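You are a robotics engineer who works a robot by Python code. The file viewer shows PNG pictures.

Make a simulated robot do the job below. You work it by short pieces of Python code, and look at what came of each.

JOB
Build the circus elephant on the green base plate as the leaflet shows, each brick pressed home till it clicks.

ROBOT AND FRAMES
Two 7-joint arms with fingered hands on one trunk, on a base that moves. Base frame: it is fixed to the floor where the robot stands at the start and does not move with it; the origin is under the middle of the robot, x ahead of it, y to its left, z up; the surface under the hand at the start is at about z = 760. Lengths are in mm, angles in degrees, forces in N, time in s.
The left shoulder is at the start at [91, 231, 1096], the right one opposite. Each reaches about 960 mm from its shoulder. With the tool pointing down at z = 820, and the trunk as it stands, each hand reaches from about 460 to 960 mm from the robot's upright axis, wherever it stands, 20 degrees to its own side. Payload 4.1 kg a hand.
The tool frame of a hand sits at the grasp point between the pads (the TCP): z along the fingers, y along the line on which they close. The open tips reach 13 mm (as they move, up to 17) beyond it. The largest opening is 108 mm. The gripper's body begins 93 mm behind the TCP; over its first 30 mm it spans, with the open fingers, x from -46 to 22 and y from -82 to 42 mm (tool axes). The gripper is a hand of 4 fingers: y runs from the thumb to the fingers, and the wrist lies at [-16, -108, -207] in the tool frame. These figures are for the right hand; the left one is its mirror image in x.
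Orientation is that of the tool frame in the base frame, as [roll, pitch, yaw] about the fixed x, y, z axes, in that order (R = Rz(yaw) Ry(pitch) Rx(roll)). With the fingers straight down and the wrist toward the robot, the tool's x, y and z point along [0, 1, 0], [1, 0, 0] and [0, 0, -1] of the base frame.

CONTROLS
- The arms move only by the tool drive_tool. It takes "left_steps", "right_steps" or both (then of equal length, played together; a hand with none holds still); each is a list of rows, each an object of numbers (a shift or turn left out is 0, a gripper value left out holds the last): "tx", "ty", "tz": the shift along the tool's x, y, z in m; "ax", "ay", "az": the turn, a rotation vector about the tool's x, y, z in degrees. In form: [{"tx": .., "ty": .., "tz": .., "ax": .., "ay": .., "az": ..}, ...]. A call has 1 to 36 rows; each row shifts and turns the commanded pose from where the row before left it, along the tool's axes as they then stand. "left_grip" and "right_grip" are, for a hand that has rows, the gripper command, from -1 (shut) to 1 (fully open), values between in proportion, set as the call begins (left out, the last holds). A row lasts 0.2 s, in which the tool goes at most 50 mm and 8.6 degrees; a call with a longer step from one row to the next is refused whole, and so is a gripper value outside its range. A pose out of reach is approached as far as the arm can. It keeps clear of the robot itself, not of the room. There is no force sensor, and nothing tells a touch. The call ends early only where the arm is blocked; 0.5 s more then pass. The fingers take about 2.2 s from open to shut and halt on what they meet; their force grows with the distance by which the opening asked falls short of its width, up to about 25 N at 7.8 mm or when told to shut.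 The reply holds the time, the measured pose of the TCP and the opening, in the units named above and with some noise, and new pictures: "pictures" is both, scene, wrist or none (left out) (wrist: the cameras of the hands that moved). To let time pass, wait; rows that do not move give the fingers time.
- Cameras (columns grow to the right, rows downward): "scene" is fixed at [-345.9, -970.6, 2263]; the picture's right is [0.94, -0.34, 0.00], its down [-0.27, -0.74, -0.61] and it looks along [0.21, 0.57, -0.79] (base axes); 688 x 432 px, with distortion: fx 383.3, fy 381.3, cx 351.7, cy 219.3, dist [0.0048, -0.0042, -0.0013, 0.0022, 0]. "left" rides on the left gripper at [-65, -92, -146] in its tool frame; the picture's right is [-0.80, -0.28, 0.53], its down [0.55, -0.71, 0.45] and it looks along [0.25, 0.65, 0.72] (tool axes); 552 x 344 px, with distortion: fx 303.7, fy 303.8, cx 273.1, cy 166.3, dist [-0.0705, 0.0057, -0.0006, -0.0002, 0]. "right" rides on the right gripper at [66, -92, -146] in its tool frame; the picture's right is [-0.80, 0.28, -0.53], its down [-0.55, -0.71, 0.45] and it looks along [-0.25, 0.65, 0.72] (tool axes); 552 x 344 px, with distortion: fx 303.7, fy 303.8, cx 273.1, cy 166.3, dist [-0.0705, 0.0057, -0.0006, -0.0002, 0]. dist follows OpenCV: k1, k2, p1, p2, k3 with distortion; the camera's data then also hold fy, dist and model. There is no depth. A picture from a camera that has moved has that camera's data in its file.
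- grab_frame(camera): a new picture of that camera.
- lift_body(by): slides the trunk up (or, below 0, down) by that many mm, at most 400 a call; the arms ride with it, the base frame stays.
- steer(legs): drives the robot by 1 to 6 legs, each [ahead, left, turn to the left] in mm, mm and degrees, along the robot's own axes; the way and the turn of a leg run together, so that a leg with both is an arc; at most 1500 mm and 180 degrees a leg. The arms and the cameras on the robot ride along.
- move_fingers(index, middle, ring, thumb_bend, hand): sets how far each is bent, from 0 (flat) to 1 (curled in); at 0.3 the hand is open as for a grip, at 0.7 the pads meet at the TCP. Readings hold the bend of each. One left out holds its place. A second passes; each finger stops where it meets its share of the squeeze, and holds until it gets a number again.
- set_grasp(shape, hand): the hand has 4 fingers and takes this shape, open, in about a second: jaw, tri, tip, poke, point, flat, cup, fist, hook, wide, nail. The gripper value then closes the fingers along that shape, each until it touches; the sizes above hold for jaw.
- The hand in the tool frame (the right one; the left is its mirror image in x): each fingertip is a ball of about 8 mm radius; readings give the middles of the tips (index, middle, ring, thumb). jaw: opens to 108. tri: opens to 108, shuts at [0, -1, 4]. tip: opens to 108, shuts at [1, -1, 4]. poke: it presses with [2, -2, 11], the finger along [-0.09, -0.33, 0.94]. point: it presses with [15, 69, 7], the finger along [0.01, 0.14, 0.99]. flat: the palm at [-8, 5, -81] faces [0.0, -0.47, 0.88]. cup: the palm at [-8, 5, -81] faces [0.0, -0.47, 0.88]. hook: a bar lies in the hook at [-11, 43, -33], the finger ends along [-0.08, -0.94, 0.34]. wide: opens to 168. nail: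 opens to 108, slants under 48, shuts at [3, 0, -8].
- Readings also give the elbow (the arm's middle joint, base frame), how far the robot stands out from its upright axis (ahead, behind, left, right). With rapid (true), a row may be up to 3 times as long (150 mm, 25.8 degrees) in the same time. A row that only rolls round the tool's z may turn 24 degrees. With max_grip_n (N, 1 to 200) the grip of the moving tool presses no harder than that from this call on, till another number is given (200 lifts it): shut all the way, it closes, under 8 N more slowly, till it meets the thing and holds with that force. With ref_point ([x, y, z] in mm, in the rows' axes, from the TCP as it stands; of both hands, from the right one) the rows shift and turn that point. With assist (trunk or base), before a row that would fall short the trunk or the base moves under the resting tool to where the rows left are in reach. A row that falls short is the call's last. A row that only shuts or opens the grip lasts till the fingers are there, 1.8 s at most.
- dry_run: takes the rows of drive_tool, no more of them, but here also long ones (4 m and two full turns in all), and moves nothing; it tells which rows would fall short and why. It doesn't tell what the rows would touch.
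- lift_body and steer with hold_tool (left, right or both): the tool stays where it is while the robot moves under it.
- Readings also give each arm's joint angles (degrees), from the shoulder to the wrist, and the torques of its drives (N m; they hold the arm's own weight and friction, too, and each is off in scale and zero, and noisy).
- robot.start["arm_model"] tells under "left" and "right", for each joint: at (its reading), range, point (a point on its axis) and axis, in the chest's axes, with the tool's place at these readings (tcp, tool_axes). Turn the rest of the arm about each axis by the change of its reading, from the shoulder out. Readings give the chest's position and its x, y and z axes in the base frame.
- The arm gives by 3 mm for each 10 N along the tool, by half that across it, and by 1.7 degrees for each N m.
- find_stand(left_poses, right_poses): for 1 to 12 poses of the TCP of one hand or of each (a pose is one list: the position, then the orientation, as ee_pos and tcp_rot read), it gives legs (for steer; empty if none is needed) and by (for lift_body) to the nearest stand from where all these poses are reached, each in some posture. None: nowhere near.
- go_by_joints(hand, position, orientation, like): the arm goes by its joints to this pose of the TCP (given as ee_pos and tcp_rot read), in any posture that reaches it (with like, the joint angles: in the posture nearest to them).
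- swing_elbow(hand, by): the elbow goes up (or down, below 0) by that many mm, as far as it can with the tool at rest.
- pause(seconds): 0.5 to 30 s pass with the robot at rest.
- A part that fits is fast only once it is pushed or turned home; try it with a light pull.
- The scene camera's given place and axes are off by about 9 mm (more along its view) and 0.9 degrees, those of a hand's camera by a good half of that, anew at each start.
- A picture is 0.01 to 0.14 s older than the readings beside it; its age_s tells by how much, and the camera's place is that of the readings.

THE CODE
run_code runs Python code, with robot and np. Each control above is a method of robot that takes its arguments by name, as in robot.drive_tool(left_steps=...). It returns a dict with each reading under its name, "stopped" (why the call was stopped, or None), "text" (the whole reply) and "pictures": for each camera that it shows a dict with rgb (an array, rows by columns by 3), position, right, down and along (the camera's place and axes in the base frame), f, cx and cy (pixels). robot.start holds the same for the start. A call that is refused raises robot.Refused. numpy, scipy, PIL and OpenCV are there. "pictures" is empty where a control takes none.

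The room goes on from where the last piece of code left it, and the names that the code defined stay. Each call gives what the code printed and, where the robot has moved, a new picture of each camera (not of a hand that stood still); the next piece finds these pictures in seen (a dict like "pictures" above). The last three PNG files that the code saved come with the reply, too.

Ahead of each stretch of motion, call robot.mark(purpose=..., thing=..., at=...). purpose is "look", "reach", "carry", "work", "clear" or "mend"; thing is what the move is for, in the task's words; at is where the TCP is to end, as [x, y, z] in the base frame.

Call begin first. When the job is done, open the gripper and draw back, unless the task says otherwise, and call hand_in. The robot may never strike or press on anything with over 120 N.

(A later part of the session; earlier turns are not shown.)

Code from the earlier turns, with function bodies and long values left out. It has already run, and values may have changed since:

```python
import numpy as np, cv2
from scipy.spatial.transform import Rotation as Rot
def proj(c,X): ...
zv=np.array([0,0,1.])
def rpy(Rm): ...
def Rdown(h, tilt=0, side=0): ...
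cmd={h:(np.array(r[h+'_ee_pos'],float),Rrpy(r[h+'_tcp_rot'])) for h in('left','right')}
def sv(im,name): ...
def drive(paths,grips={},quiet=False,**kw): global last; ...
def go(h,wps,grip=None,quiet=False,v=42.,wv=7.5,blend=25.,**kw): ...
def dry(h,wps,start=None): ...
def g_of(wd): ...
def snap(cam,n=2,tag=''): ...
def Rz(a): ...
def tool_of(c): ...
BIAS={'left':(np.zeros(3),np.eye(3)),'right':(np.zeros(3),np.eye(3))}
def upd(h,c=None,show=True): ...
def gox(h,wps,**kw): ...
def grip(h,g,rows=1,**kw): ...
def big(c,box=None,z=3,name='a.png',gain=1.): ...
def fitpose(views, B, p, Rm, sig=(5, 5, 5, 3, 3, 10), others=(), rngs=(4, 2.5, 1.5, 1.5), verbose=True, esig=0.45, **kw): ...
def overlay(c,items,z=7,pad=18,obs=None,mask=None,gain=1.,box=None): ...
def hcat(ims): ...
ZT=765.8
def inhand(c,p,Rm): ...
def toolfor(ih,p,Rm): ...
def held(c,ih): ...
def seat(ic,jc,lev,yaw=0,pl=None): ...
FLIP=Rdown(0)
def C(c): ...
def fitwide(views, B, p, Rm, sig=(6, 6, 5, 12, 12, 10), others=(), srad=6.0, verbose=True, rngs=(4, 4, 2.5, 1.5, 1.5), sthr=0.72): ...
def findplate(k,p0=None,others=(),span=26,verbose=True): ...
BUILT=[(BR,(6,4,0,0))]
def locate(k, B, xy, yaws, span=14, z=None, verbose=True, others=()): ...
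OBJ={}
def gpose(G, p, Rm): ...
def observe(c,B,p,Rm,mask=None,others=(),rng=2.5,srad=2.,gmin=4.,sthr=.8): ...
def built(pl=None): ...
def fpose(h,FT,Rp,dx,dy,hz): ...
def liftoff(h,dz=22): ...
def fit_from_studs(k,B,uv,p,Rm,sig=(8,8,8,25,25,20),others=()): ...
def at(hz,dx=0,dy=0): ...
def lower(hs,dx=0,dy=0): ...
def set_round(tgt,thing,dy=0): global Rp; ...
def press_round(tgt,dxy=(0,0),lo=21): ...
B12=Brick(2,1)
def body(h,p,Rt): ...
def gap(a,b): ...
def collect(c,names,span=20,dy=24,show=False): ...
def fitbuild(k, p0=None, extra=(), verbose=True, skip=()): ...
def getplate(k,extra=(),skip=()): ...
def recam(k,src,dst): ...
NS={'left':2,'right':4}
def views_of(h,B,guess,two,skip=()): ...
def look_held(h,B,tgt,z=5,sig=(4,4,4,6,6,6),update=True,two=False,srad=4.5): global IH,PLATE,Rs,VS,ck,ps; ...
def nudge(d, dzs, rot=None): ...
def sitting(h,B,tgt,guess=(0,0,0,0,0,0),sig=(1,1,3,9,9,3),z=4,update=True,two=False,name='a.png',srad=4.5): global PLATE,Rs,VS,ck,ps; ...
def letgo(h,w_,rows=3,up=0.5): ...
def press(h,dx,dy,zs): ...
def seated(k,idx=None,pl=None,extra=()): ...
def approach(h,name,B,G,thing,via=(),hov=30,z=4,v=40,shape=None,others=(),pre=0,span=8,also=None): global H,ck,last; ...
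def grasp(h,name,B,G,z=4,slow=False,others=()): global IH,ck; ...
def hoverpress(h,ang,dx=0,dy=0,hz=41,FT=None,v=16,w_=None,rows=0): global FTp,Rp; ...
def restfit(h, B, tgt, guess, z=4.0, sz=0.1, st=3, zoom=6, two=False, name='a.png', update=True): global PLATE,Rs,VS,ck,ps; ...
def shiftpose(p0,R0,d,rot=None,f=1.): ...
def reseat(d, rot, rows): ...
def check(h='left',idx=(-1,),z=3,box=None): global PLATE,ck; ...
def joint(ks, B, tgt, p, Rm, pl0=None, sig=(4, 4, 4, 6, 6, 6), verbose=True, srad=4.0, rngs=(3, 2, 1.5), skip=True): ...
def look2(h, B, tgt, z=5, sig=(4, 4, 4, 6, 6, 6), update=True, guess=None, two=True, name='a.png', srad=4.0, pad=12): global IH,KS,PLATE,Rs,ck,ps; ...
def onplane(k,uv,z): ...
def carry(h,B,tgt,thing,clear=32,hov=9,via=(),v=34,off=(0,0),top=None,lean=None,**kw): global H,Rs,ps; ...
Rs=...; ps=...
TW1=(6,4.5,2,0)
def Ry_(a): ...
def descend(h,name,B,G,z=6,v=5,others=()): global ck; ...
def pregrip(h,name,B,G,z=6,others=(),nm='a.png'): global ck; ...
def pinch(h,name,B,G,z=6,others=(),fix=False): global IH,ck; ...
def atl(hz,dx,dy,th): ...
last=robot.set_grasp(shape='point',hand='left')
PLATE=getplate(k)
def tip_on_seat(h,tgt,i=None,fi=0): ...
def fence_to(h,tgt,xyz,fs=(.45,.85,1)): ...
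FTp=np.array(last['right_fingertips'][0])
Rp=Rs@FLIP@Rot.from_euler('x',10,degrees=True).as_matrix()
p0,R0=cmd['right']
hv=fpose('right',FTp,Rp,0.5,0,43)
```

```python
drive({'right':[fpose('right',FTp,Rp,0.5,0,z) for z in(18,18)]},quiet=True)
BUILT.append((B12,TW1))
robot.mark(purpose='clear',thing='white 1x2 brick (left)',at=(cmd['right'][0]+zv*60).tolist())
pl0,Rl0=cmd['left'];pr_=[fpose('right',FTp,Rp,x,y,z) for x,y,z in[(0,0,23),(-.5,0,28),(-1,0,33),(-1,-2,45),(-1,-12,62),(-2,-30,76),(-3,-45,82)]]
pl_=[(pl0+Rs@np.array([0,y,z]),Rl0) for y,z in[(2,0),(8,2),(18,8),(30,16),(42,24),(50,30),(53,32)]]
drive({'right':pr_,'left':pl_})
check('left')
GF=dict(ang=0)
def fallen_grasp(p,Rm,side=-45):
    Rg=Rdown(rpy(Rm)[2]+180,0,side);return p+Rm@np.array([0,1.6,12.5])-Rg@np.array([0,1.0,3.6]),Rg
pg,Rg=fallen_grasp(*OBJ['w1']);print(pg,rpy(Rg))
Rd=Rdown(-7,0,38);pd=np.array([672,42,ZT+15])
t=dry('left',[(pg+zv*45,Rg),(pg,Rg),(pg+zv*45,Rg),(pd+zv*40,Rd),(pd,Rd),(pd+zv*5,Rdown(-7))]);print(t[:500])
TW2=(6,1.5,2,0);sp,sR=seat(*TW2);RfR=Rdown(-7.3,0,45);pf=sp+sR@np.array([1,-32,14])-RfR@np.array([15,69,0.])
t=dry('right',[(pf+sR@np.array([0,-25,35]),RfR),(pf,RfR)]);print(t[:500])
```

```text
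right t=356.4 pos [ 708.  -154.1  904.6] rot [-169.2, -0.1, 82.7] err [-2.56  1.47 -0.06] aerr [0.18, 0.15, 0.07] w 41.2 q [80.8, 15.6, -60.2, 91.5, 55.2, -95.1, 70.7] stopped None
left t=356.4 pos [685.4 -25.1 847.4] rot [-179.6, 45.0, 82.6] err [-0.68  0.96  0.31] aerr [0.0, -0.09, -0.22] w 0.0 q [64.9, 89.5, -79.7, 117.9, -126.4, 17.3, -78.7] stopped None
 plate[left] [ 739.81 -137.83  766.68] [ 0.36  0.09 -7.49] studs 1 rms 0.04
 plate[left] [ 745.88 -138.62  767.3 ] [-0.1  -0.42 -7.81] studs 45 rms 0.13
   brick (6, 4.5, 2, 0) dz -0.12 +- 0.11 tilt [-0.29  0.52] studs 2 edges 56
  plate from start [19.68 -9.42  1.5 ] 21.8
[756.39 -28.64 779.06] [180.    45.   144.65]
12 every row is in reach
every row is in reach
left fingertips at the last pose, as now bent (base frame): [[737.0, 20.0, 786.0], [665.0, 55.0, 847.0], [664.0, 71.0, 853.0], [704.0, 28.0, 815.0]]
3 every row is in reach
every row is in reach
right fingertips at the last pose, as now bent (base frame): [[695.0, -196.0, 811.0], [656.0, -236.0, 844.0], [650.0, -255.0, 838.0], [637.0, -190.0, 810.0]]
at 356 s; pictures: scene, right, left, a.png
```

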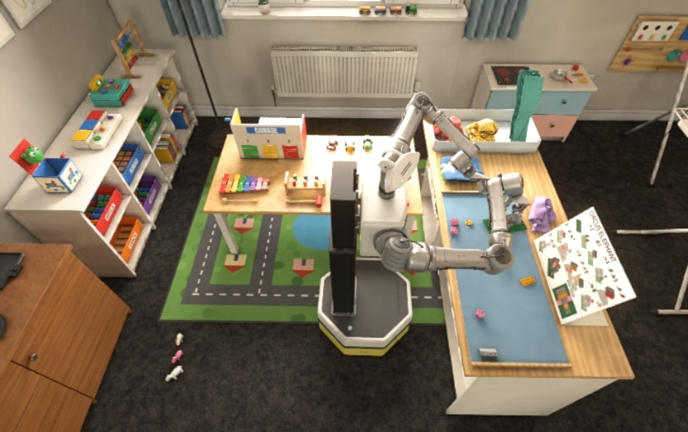

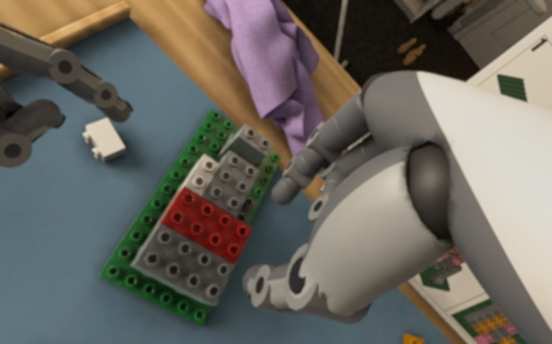

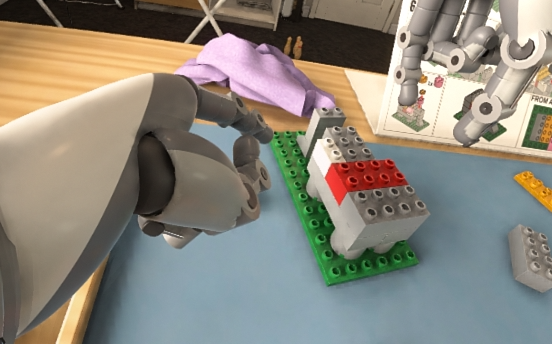

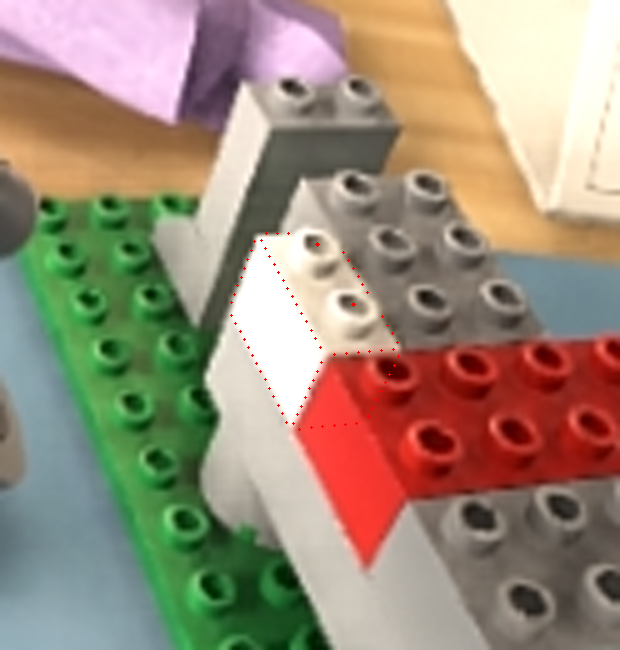

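```python
sp,sR=seat(*TW2);RfR=Rdown(-7.8,0,45)
robot.mark(purpose='reach',thing='white 1x2 brick (right): finger as a fence',at=(sp+sR@np.array([1,-34,14])-RfR@np.array([15,69,0.])).tolist())
last=robot.set_grasp(shape='point',hand='right');FTR=np.array(last['right_fingertips'][0]);print(last['right_fingertips'])
pf=sp+sR@np.array([1,-34,14])-RfR@FTR
gox('right',[(pf+sR@np.array([0,-22,40]),RfR),(pf+sR@np.array([0,-4,6]),RfR),(pf,RfR)],v=25,blend=10)
robot.mark(purpose='mend',thing='white 1x2 brick lying on its side',at=pg.tolist())
last=robot.set_grasp(shape='tip',hand='left');H='left'
gox('left',[(pg+zv*38,Rg)],grip=g_of(46),v=25)
c=snap('left',NS['left'],tag='fallen');k=C(c);upd('left',c);ck=k
OBJ['w1']=fitpose([(k,None)],B12,*OBJ['w1'],sig=(3,3,1,.3,.3,5),rngs=(5,4,3,2,1.5));sv(overlay(k,[(B12,*OBJ['w1'])],z=7,obs=fitpose.obs[0]),'a.png')
```

```text
[[15.2, 71.4, -2.1], [-10.9, -9.4, -55.2], [-27.5, -10.4, -61.6], [11.1, 35.4, -28.7]]
right t=360.3 pos [ 665.7 -197.5  810.9] rot [-180.0, -44.7, 82.2] err [-4.06  0.25 -2.13] aerr [-0.26, -0.06, 0.4] w 103.6 q [42.0, 27.6, -47.2, 112.0, 39.0, -58.0, 75.3] stopped None
left t=364.3 pos [757.2 -29.7 816.7] rot [-179.4, 44.8, 145.0] err [0.13 1.11 0.77] aerr [-0.24, 0.28, -0.11] w 45.2 q [57.4, 60.9, -60.4, 120.1, -155.8, 98.6, -24.4] stopped None
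 true left [756.82 -28.5  816.16] [-179.57   44.72  145.02] bias [-0.25  2.31  0.23] [-0.1   0.27  0.04]
 fit p [768.59 -36.07 774.86] rpy [  89.89   -0.04 -125.78] sd [0.69 0.33 0.97 0.3  0.3  1.39] edges 13 med 0.04 studs 0 rms 0.00
at 364 s; pictures: scene, right, left, a.png
```

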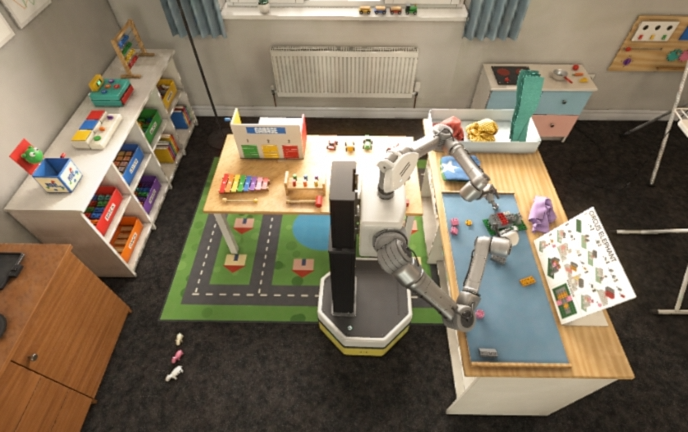

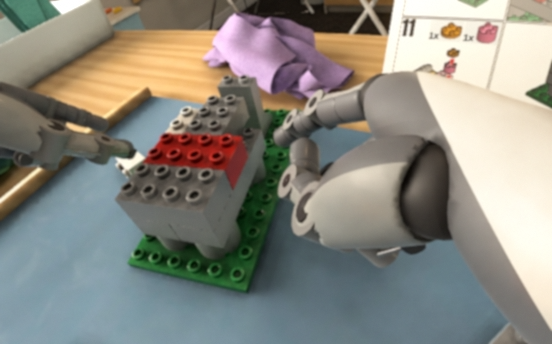

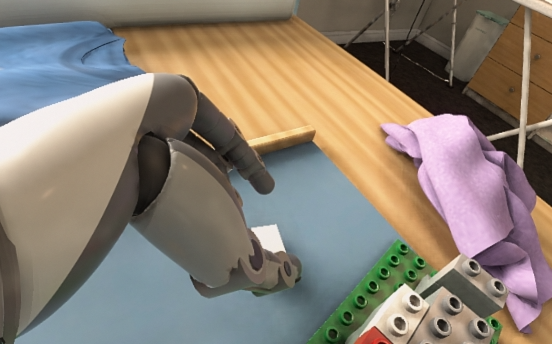

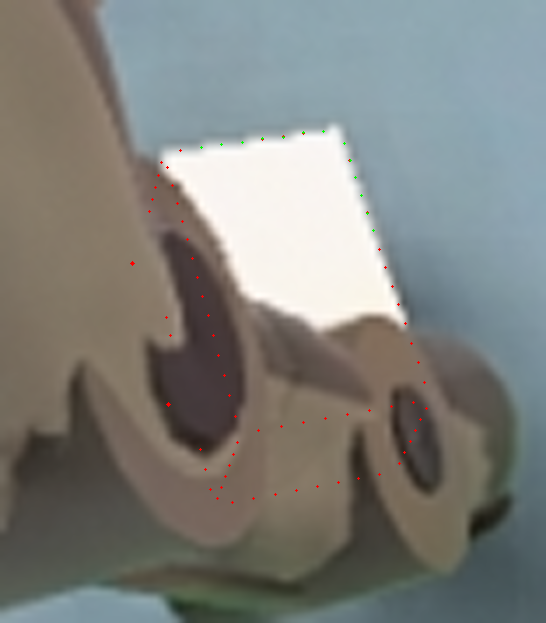

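```python
pg,Rg=fallen_grasp(*OBJ['w1']);b,Bb=BIAS['left']
go('left',[(pg+zv*4-b,Bb.T@Rg),(pg+zv*.6-b,Bb.T@Rg)],v=9,blend=3)
c=snap('left',NS['left'],tag='fallen');k=C(c);upd('left',c);ck=k
p,Rm=fitpose([(k,None)],B12,*OBJ['w1'],sig=(3,3,1,.3,.3,5),rngs=(4,3,2,1.5));OBJ['w1']=(p,Rm)
pt,Rt=tool_of(c);ft=np.array(last['left_fingertips']);print('tips on brick',((ft@Rt.T+pt-p)@Rm).round(1),'z',(ft@Rt.T+pt)[:,2]-ZT)
sv(overlay(k,[(B12,*OBJ['w1'])],z=7,obs=fitpose.obs[0]),'a.png')
```

```text
left t=365.7 pos [756.7 -28.1 781.9] rot [-179.7, 45.3, 144.3] err [0.65 2.29 2.49] aerr [-0.45, 0.15, -0.09] w 45.2 q [54.7, 59.5, -62.7, 118.9, -160.4, 96.2, -22.5] stopped None
 true left [755.76 -28.73 781.25] [-179.81   45.36  144.37] bias [-0.3   1.66  1.84] [-0.42  0.06  0.06]
 fit p [768.21 -36.92 773.26] rpy [  89.88   -0.09 -125.33] sd [0.39 0.16 0.52 0.26 0.28 0.4 ] edges 52 med 0.08 studs 0 rms 0.00
tips on brick [[-30.1   5.1  12.2]
 [  4.1  35.9  58. ]
 [  7.8  30.6  77.2]
 [ 31.7   3.7  15.3]] z [12.57 43.48 38.21 11.28]
at 366 s; pictures: scene, left, a.png
```

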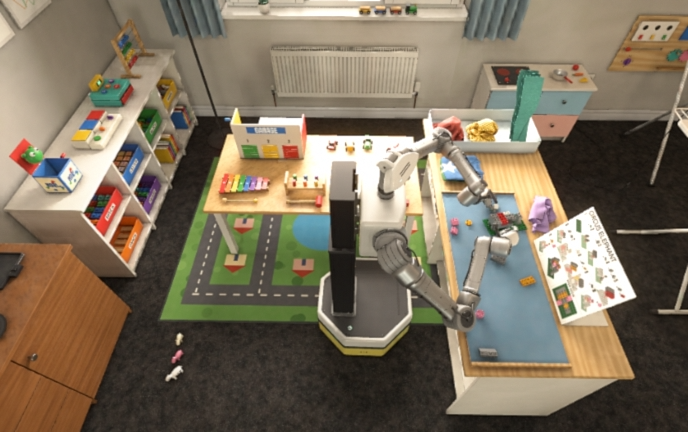

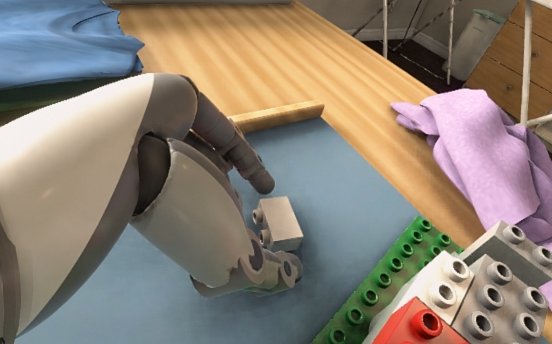

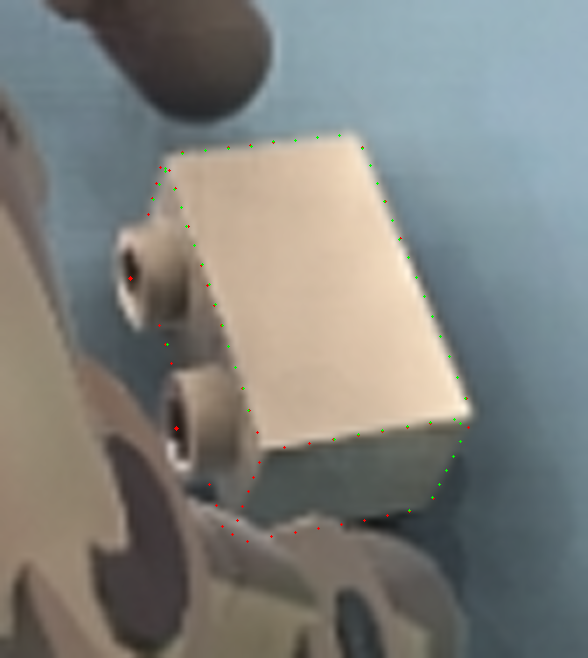

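```python
p0,R0=cmd['left'];drive({'left':[(p0-zv*1.2-Rm[:,2]*1.0,R0)]},quiet=True)
grip('left',g_of(19),max_grip_n=7)
c=snap('left',NS['left'],tag='held fallen');k=C(c);upd('left',c,False)
p,Rm=fitpose([(k,None)],B12,*OBJ['w1'],sig=(3,3,1,4,4,6),rngs=(5,4,3,2,1.5));IH=inhand(c,p,Rm);print(IH[0],rpy(IH[1]))
pt,Rt=tool_of(c);ft=np.array(last['left_fingertips']);print('tips on brick',((ft@Rt.T+pt-p)@Rm).round(1)[[0,3]])
sv(overlay(k,[(B12,p,Rm)],z=7,obs=fitpose.obs[0]),'b.png')
PD=np.array([672,42,ZT+0.5]);RD=Rz(173)
pt,Rt=toolfor(IH,PD,RD);print(pt,rpy(Rt),Rt[:,1],Rt[:,2])
p0,R0=cmd['left'];t=dry('left',[(p0+zv*40,R0),(pt+zv*45,Rt),(pt,Rt)]);print(t[:400])
```

```text
grip left 367.6 w 25.2 [[0.1, 17.9, 4.0], [8.9, -2.9, -57.1], [26.4, -8.2, -66.3], [1.6, -25.8, 3.4]] None
 fit p [766.92 -38.96 773.37] rpy [  91.17    1.64 -124.95] sd [0.66 0.21 0.8  0.74 1.12 0.65] edges 37 med 0.08 studs 0 rms 0.00
[-4.69 -0.8  16.3 ] [-134.28   -1.85  -89.44]
tips on brick [[-19.    4.9  11.7]
 [ 24.6   5.6  13.9]]
[672.25  33.54 781.02] [-178.73  -45.74   83.8 ] [ 1.   -0.09 -0.02] [ 0.06  0.71 -0.7 ]
7 every row is in reach
every row is in reach
left fingertips at the last pose, as now bent (base frame): [[690.0, 36.0, 778.0], [666.0, 0.0, 828.0], [662.0, 7.0, 847.0], [647.0, 40.0, 781.0]]
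at 368 s; pictures: scene, left, b.png
```

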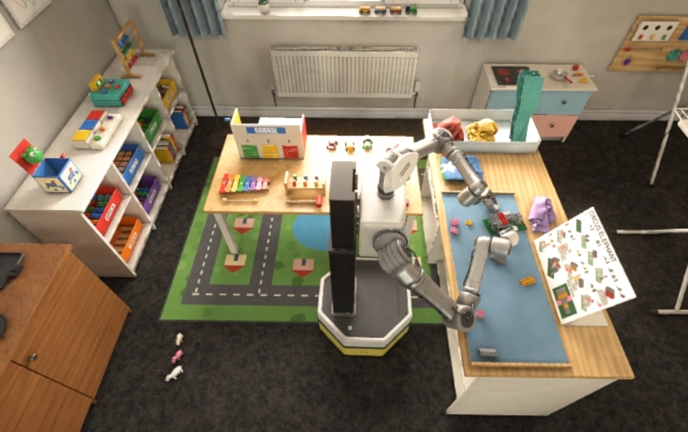

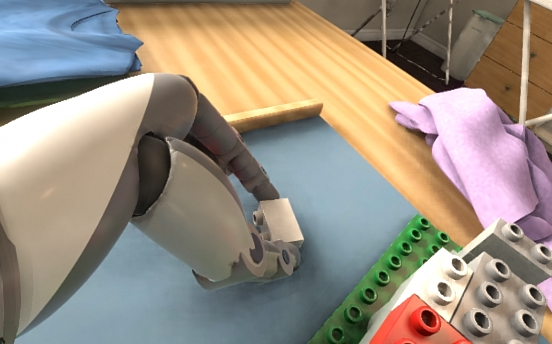

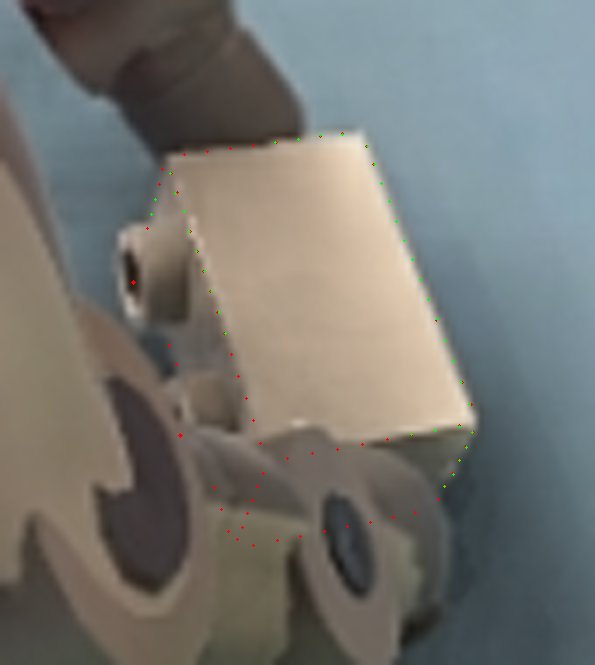

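```python
Rx_=lambda a:Rot.from_euler('x',a,degrees=True).as_matrix()
RD=Rz(-7)@Rx_(-7)@Rz(180);pt,Rt=toolfor(IH,np.array([672,42,ZT+7]),RD);print(rpy(Rt),Rt[:,2])
robot.mark(purpose='mend',thing='white 1x2 brick: stand it up',at=(pt-zv*5).tolist())
b,Bb=BIAS['left'];p0,R0=cmd['left']
go('left',[(p0+zv*32,R0),(pt+zv*32-b,Bb.T@Rt),(pt-b,Bb.T@Rt)],v=20,blend=12)
c=snap('left',NS['left'],tag='upright');k=C(c);upd('left',c)
p,Rm=fitwide([(k,None)],B12,*held(c,IH),sig=(3,3,3,8,8,8),rngs=(5,4,3,2,1.5));IH=inhand(c,p,Rm);print(IH[0],rpy(IH[1]),p[2]-ZT,Rm[:,2])
pt,Rt=tool_of(c);ft=np.array(last['left_fingertips']);print('tips on brick',((ft@Rt.T+pt-p)@Rm).round(1)[[0,3]])
sv(overlay(k,[(B12,p,Rm)],z=7,obs=fitpose.obs[0]),'b.png')
```

```text
[-178.6   -38.74   83.72] [ 0.04  0.62 -0.78]
left t=371.7 pos [674.2  35.  785.1] rot [-178.7, -39.2, 83.5] err [ 0.17  1.02 -0.07] aerr [0.06, -0.17, -0.33] w 23.5 q [86.6, 54.6, -96.9, 113.2, -128.6, 101.7, -99.2] stopped None
 true left [673.9   33.97 785.45] [-178.85  -39.26   83.62] bias [-0.14 -0.01  0.28] [ 0.11 -0.3  -0.31]
 fit p [673.95  40.54 769.74] rpy [  4.98  -0.56 173.29] sd [0.55 0.6  0.37 0.7  0.79 1.12] edges 39 med 0.10 studs 1 rms 0.05
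[-4.88 -0.35 16.31] [-135.77   -0.92  -89.39] 3.942225034496687 [0.02 0.09 1.  ]
tips on brick [[-19.9   5.2  11.8]
 [ 23.9   4.2  14. ]]
at 372 s; pictures: scene, left, b.png
```

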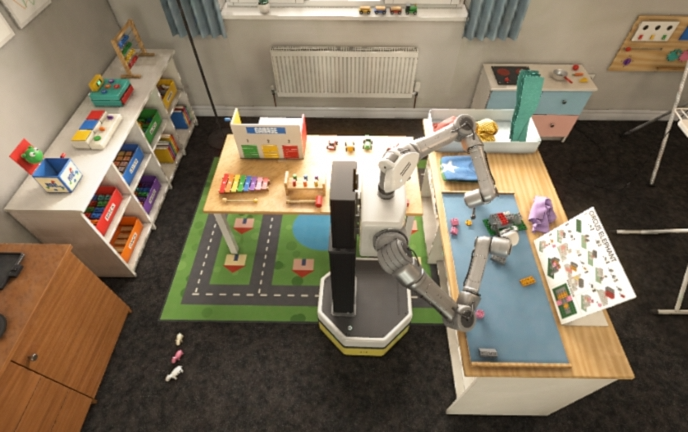

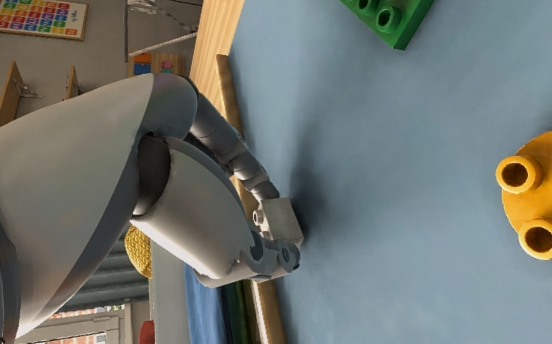

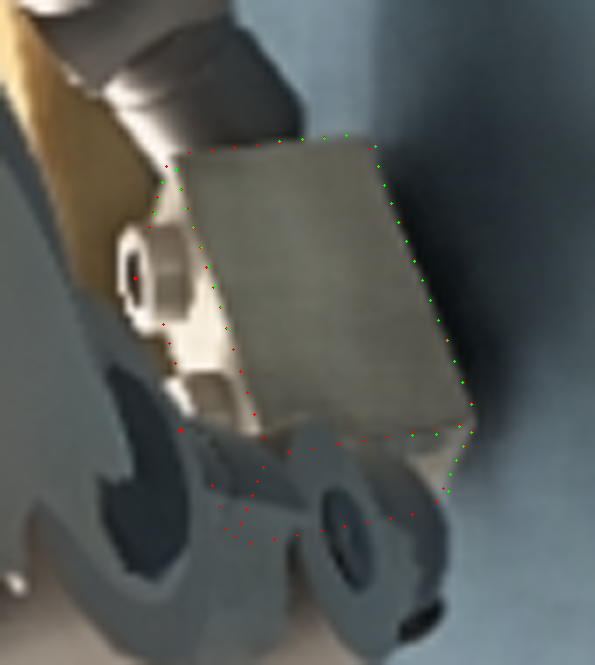

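```python
p0,R0=cmd['left'];drive({'left':[(p0-zv*z,R0) for z in(2,3.4)]},quiet=True)
letgo('left',46,rows=3,up=0.8)
OBJ['w1']=(np.r_[p[:2],ZT],Rz(rpy(Rm)[2]-180))
c=snap('left',NS['left'],tag='stood');k=C(c);upd('left',c,False)
OBJ['w1']=fitwide([(k,None)],B12,*OBJ['w1'],sig=(3,3,1,1,1,5),rngs=(5,4,3,2,1.5));sv(overlay(k,[(B12,*OBJ['w1'])],z=7,obs=fitpose.obs[0]),'b.png')
GWL=dict(ang=1.5,pt=(0,-1.0,15.8),at=(0.3,1.0,3.6),open=46,close=19,force=6)
if fitpose.obs[0][0] is not None and len(fitpose.obs[0][0][0])>25:
    pg,Rg=gpose(GWL,*OBJ['w1']);robot.mark(purpose='reach',thing='white 1x2 brick (right)',at=pg.tolist())
    gox('left',[(pg,Rg)],wv=7.5)
    e=pregrip('left','w1',B12,GWL,z=7)
```

```text
fit p [673.48  41.65 767.06] rpy [ 0.03  0.31 -7.17] sd [0.43 0.47 0.28 0.45 0.31 0.49] edges 55 med 0.10 studs 2 rms 0.05
left t=377.0 pos [672.7  41.5 786.7] rot [-179.5, 0.1, 84.2] err [-1.    1.66  0.51] aerr [-0.04, 0.03, -0.35] w 44.3 q [76.8, 80.0, -87.0, 123.3, -129.9, 65.0, -90.8] stopped None
 fit p [675.27  42.19 766.29] rpy [-0.17  0.26 -7.22] sd [0.34 0.16 0.47 0.19 0.22 0.25] edges 63 med 0.11 studs 2 rms 0.07
  tips on brick [[30.6, 0.6, 15.5], [-32.8, 0.9, 16.7]]
  tool off [0.36 0.34 0.65] [ 0.05  0.11 -0.05]
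at 377 s; pictures: scene, left, b.png, a.png
```

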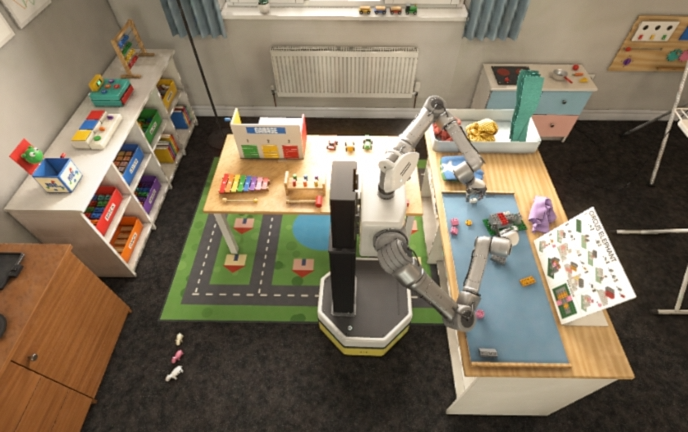

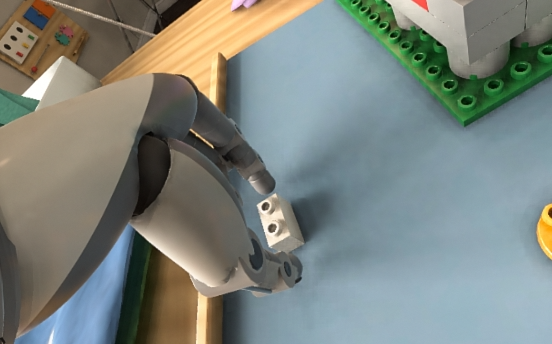

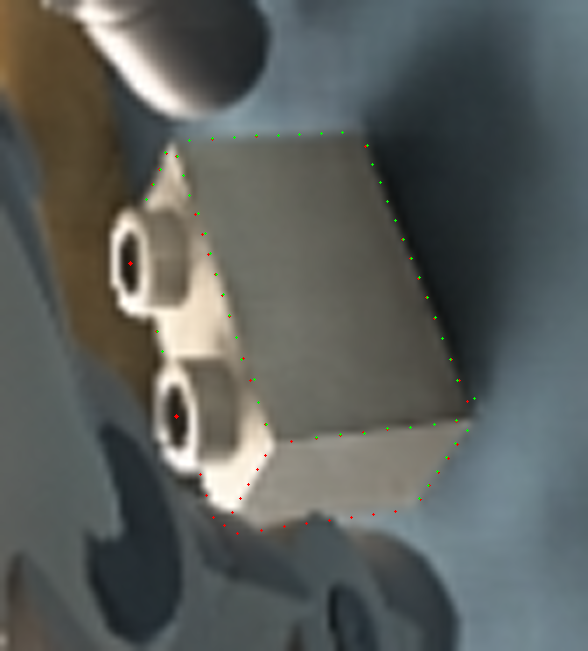

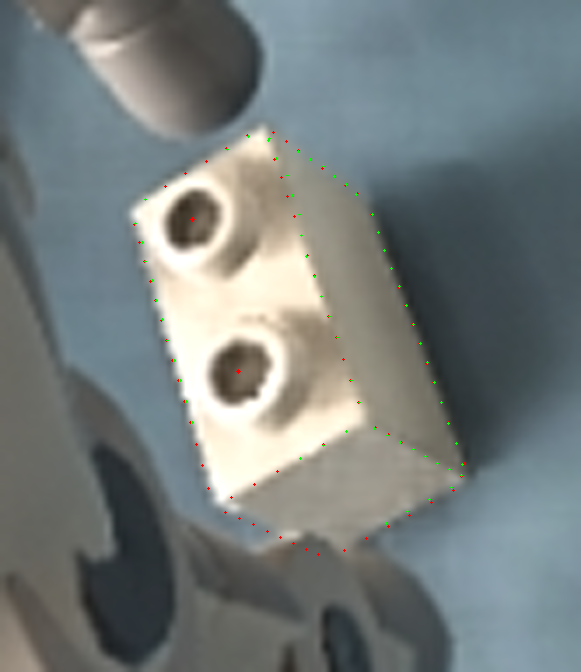

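```python
GWL=dict(GWL,pt=(0,-2.5,15.8));H='left'
pinch('left','w1',B12,GWL,z=7,fix=True)
TH=20.;LEAN=PLATE[1]@Ry_(TH)@PLATE[1].T;sp,sR=seat(*TW2)
pt,Rt=toolfor(IH,sp+zv*8,LEAN@sR);t=dry('left',[(cmd['left'][0]+zv*70,cmd['left'][1]),(pt+zv*35,Rt),(pt,Rt)])
if t.startswith('every'):
    d=carry('left',B12,TW2,'white 1x2 brick (right)',clear=75,hov=17,top=26,off=(4,-4),lean=LEAN,z=7,sig=(4,4,4,8,6,6),v=28)
    print(tip_on_seat('right',TW2))
```

```text
grip left 378.8 w 24.6 [[0.8, 19.7, 4.5], [9.2, -4.2, -56.6], [27.0, -8.0, -65.5], [1.1, -24.2, 2.8]] None
 fit p [673.11  43.1  766.76] rpy [-0.65  0.12 -7.91] sd [0.61 0.25 0.79 0.4  0.94 0.51] edges 42 med 0.06 studs 1 rms 0.05
  in hand [ 2.92  0.15 20.27] [179.5    0.25  92.16] brick moved [-2.16  0.91  0.48] [-0.49 -0.07 -0.69]
  tips on brick [[19.7, -1.5, 15.7], [-24.2, -2.9, 17.6]]
4 every row is in reach
left t=382.3 pos [ 749.6 -171.1  847.7] rot [-160.1, -0.8, 84.3] err [-2.77  1.83  0.95] aerr [-0.26, 0.07, -0.0] w 24.7 q [87.3, 46.9, -81.5, 75.2, -97.4, 76.1, -117.4] stopped None
 plate[left] [ 747.65 -137.39  766.08] [-0.26 -0.04 -7.79] studs 23 rms 0.12
 plate[right] [ 746.3  -138.11  767.57] [ 0.   -0.15 -7.26] studs 33 rms 0.21
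  joint: sd [0.15 0.13 0.26 0.42 0.65 0.39] studs [1, 0] edges [43, 44] rms 0.12
  off seat [ 2.3  -5.34 18.06] turn [ 0.27 19.02  0.27]
  in hand [ 2.83 -0.03 19.92] [179.82   0.78  92.08]
  tips on seat [[26.2, -6.6, 25.9], [-14.5, -8.2, 42.3]] w 24.7 give [ 0.32  0.53 -0.48]
[ -5.25 -34.74  10.74]
at 382 s; pictures: scene, left, b.png, a.png
```

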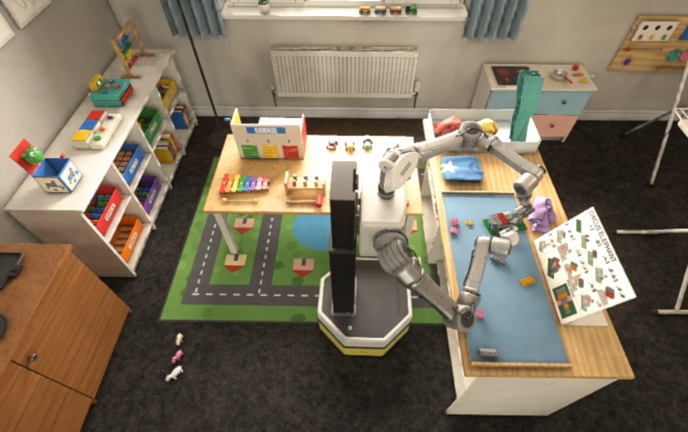

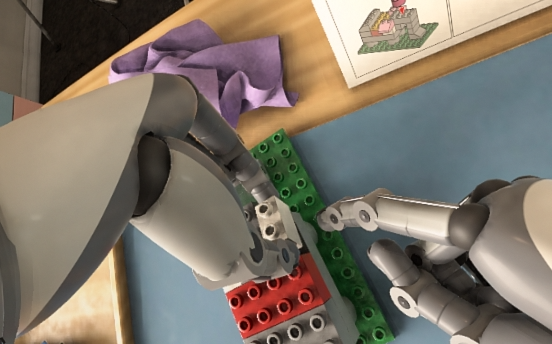

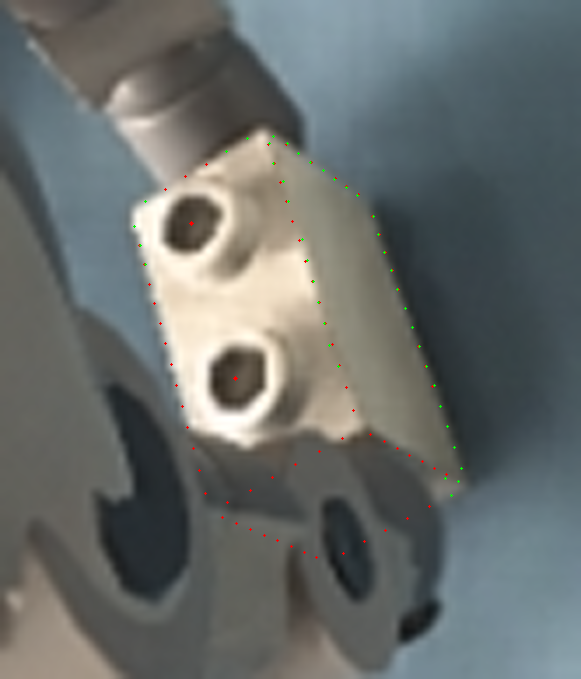

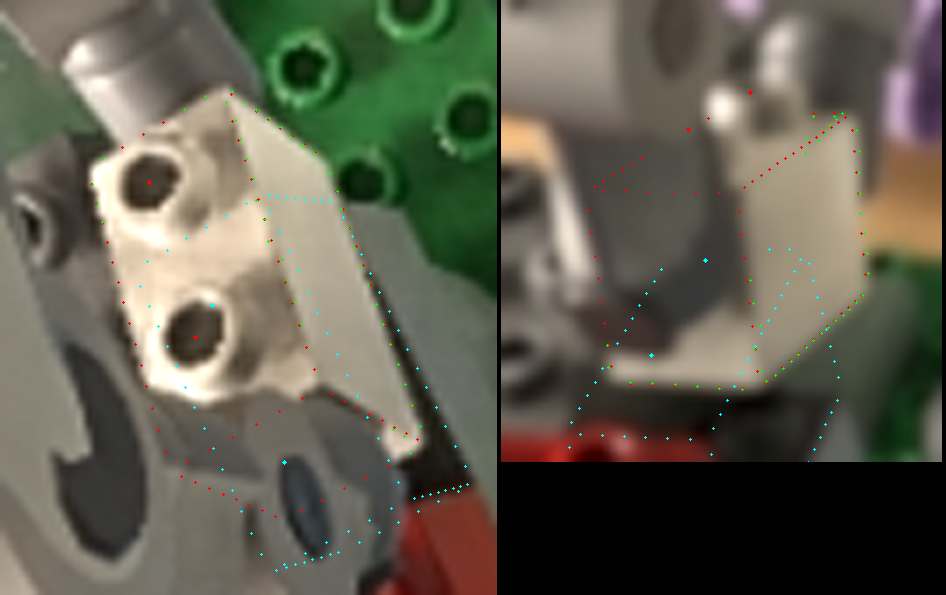

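```python
TH=18.5
drive({'left':[atl(z,x,y,TH) for z,x,y in[(16,2,-3.5),(13.5,1.4,-1.6),(11.3,1.0,-.6),(9.8,.9,-.4)]],'right':fence_to('right',TW2,(1.5,-21,14),fs=(.3,.65,.92,1))})
d=look2('left',B12,TW2,update=False,z=7,pad=20);print(tip_on_seat('right',TW2))
```

```text
left t=384.4 pos [ 750.2 -168.9  838.7] rot [-160.7, -0.8, 84.2] err [-1.27 -1.06  0.17] aerr [0.05, -0.05, 0.1] w 25.0 q [86.7, 47.8, -81.7, 76.9, -98.3, 75.2, -116.4] stopped None
right t=384.4 pos [ 674.3 -185.3  816.5] rot [-179.8, -44.8, 82.1] err [-4.   -0.28  0.27] aerr [-0.14, 0.07, 0.44] w 103.6 q [43.5, 25.7, -47.5, 110.7, 38.4, -58.9, 76.1] stopped None
 plate[left] [ 747.19 -136.88  765.9 ] [-0.21 -0.   -7.89] studs 21 rms 0.11
 plate[right] [ 746.52 -138.48  767.27] [ 0.01 -0.05 -7.22] studs 29 rms 0.21
  joint: sd [0.17 0.16 0.37 0.43 0.77 0.4 ] studs [1, 0] edges [43, 41] rms 0.06
  off seat [ 1.58 -1.66  9.54] turn [-0.35 18.29 -0.02]
  in hand [ 2.56  0.08 19.93] [179.36   1.    92.46]
  tips on seat [[24.1, -3.5, 17.5], [-15.6, -4.2, 33.7]] w 25.0 give [-0.04 -0.66 -0.42]
[  2.56 -21.73  13.95]
at 384 s; pictures: scene, right, left, a.png
```

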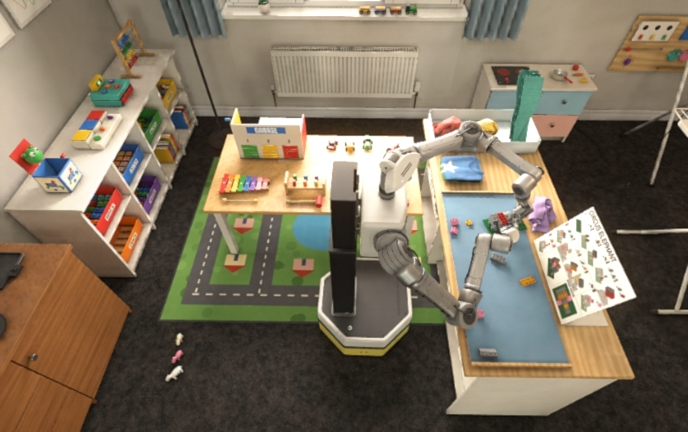

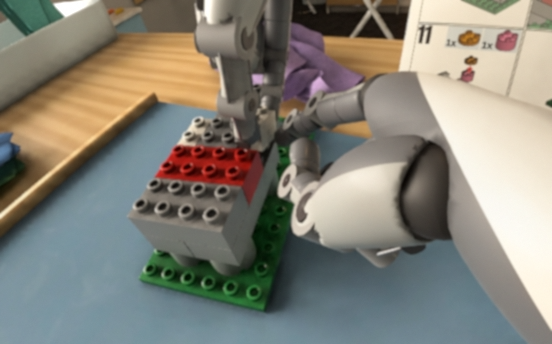

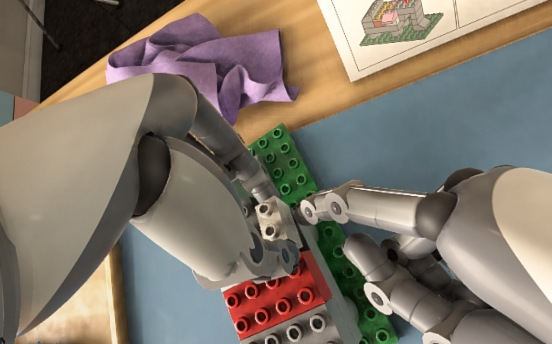

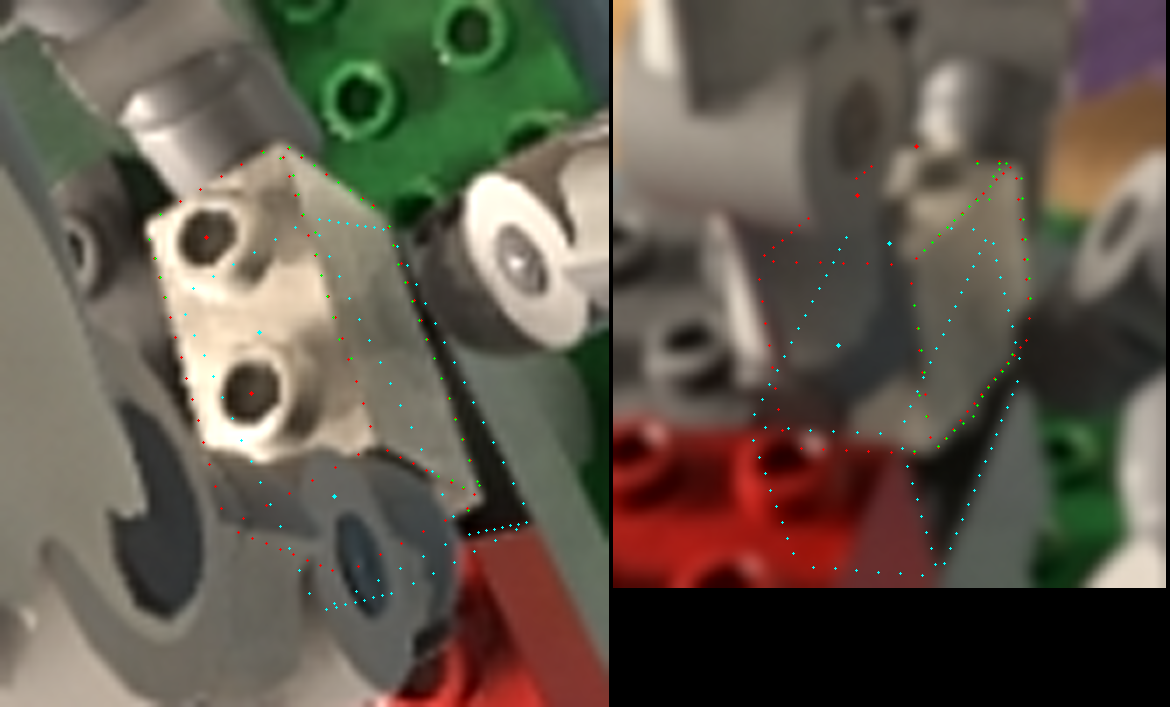

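```python
p0,R0=cmd['left'];pa=[(shiftpose(p0,R0,(0.95,-1.6),None,f)[0]+zv*z,R0) for f,z in[(.6,-.2),(1,-.9),(1,-1.8)]]
drive({'left':pa,'right':fence_to('right',TW2,(0.5,-18,14))})
d=look2('left',B12,TW2,update=False,z=7,pad=25);e=tip_on_seat('right',TW2);print(e)
def showtip(h,tgt,fi=0,z=7,half=42):
    e=tip_on_seat(h,tgt,fi=fi);ims=[]
    for k,P in zip(joint.ks,joint.P):
        sp,sR=seat(*tgt,pl=P);X=sp+sR@e;u=proj(k,X)[0];box=[int(u[0]-half),int(u[1]-half),int(u[0]+half),int(u[1]+half)]
        im=np.clip(big(k,box,z,None,1.2),0,255).astype(np.uint8).copy();r=8*k['f']/((X-k['position'])@np.array(k['along']))
        cv2.circle(im,(int((u[0]-box[0]+.5)*z),int((u[1]-box[1]+.5)*z)),int(r*z),(255,0,0),1);ims.append(im)
    sv(hcat(ims),'b.png')
showtip('right',TW2)
```

```text
left t=385.5 pos [ 750.  -165.   838.3] rot [-160.7, -0.8, 84.2] err [-0.75  1.13  1.57] aerr [0.05, -0.05, 0.1] w 25.0 q [86.5, 48.1, -81.8, 77.2, -98.3, 75.0, -116.4] stopped None
right t=385.5 pos [ 673.3 -183.3  815.5] rot [-180.0, -44.5, 82.1] err [-3.46 -2.25 -0.75] aerr [-0.45, -0.03, 0.3] w 103.6 q [43.5, 25.4, -47.8, 110.6, 37.7, -58.9, 76.3] stopped None
 plate[left] [ 746.3  -139.02  765.86] [-0.17 -0.05 -7.93] studs 19 rms 0.17
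 plate[right] [ 745.19 -138.04  767.39] [-0.03  0.01 -7.19] studs 27 rms 0.15
  joint: sd [0.19 0.19 0.42 0.44 0.84 0.42] studs [1, 0] edges [42, 34] rms 0.08
  off seat [0.13 0.43 8.91] turn [-0.76 17.76 -0.2 ]
  in hand [ 2.5   0.22 20.04] [179.05   1.57  92.64]
  tips on seat [[22.5, -1.4, 17.0], [-17.1, -2.0, 33.2]] w 25.0 give [-1.52 -2.21  0.86]
[  1.69 -19.53  14.44]
at 385 s; pictures: scene, a.png, b.png
```

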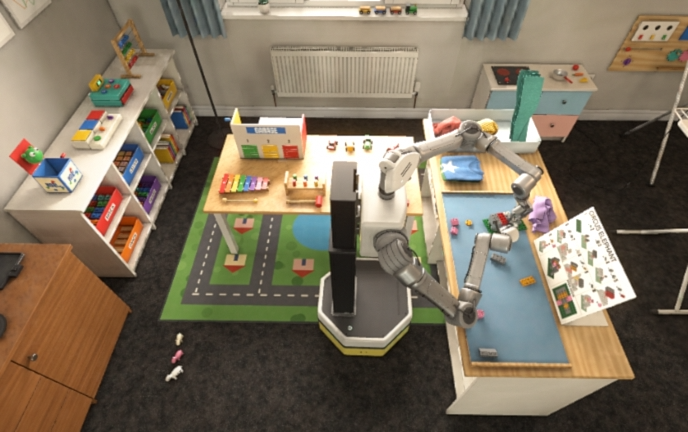

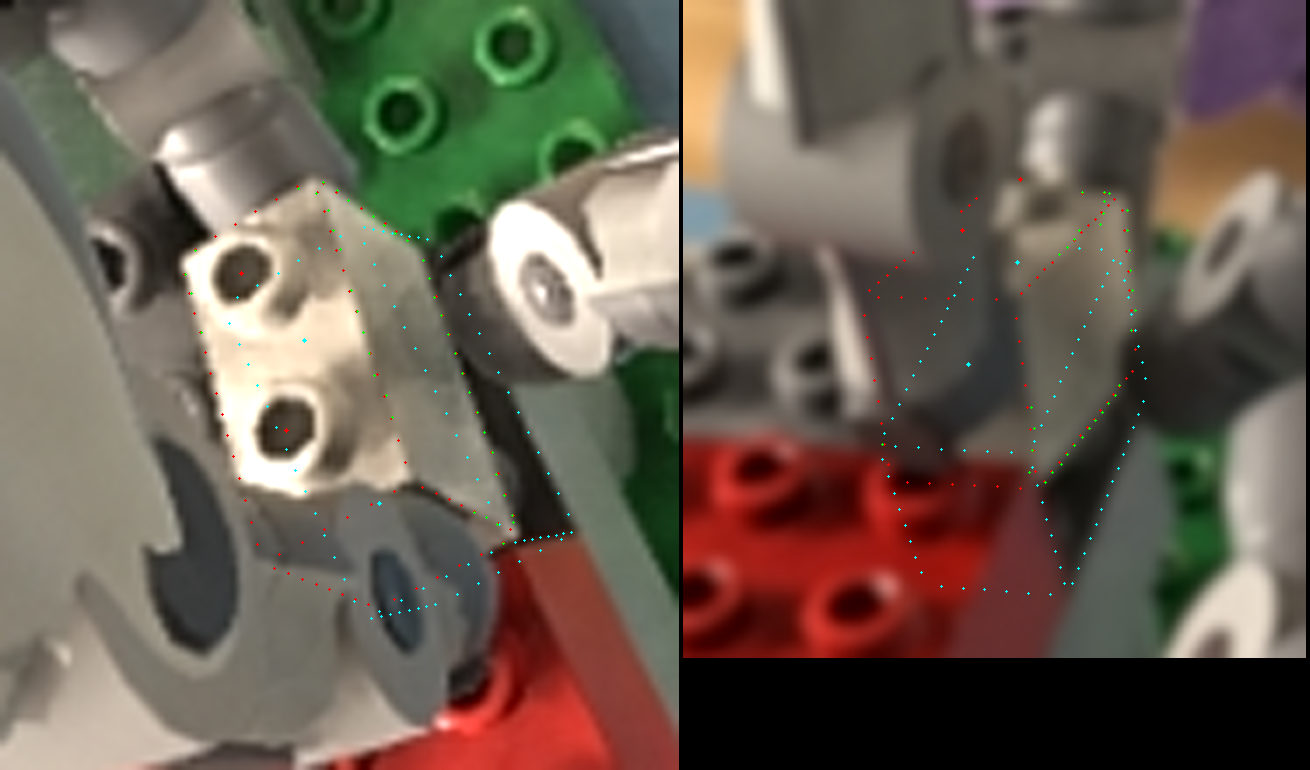

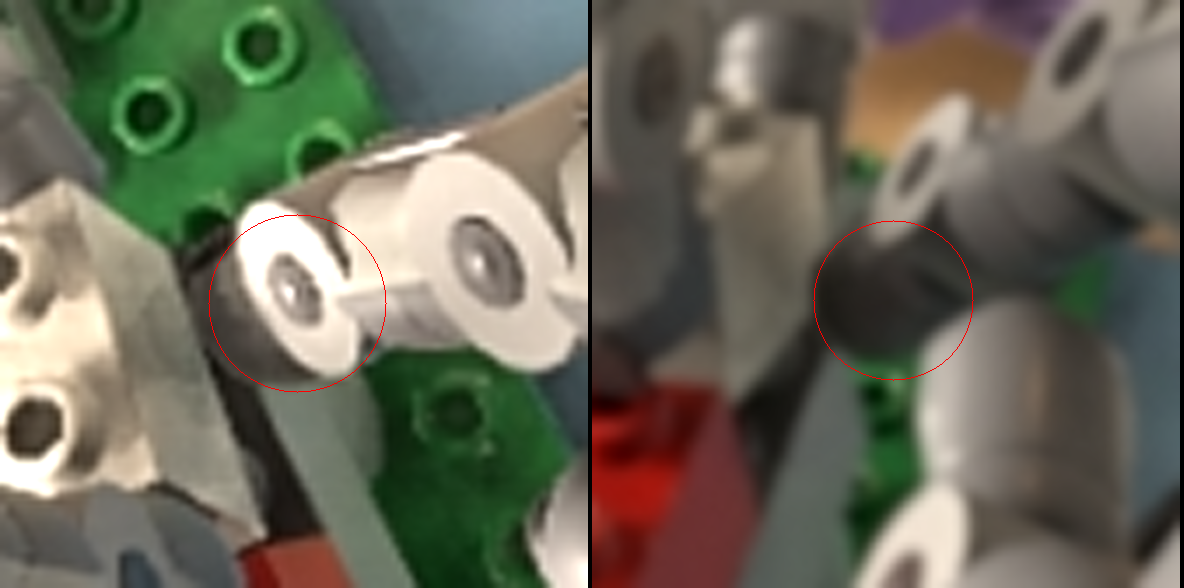

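```python
p0,R0=cmd['left'];pa=[(shiftpose(p0,R0,(-0.5,0.2),None,f)[0]+zv*z,R0) for f,z in[(1,-.3),(1,-.6)]]
drive({'left':pa,'right':fence_to('right',TW2,(1.0,-16.9,14),fs=(.8,1))},quiet=True)
letgo('left',42,rows=3,up=0.5)
for g in[(0.3,0,5.5,0,12,0),(0,0,3.3,0,0,0)]:
    d=look2('left',B12,TW2,guess=g,z=6,pad=25,srad=6,name='a.png' if g[4] else 'b.png')
print(tip_on_seat('right',TW2))
```

```text
plate[left] [ 746.84 -139.19  766.31] [-0.17 -0.06 -7.82] studs 17 rms 0.13
 plate[right] [ 746.51 -139.76  765.79] [-0.1  -0.01 -7.37] studs 26 rms 0.16
  joint: sd [0.16 0.17 0.38 0.36 0.47 0.31] studs [2, 0] edges [56, 40] rms 0.05
  off seat [ 0.11 -0.25  3.86] turn [-2.31  9.87 -0.15]
  tips on seat [[32.2, -1.1, 13.0], [-23.1, -1.5, 33.8]] w 44.4 give [-1.95 -1.94  0.06]
 plate[left] [ 746.84 -139.18  766.33] [-0.15 -0.06 -7.83] studs 17 rms 0.13
 plate[right] [ 746.51 -139.75  765.8 ] [-0.09 -0.01 -7.37] studs 26 rms 0.16
  joint: sd [0.16 0.17 0.39 0.36 0.47 0.31] studs [2, 0] edges [56, 37] rms 0.05
  off seat [ 0.16 -0.22  3.79] turn [-2.29  9.79 -0.21]
  tips on seat [[32.2, -1.1, 13.0], [-23.1, -1.5, 33.8]] w 44.4 give [0. 0. 0.]
[  1.9  -18.69  16.02]
at 388 s; pictures: scene, left, a.png, b.png
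```

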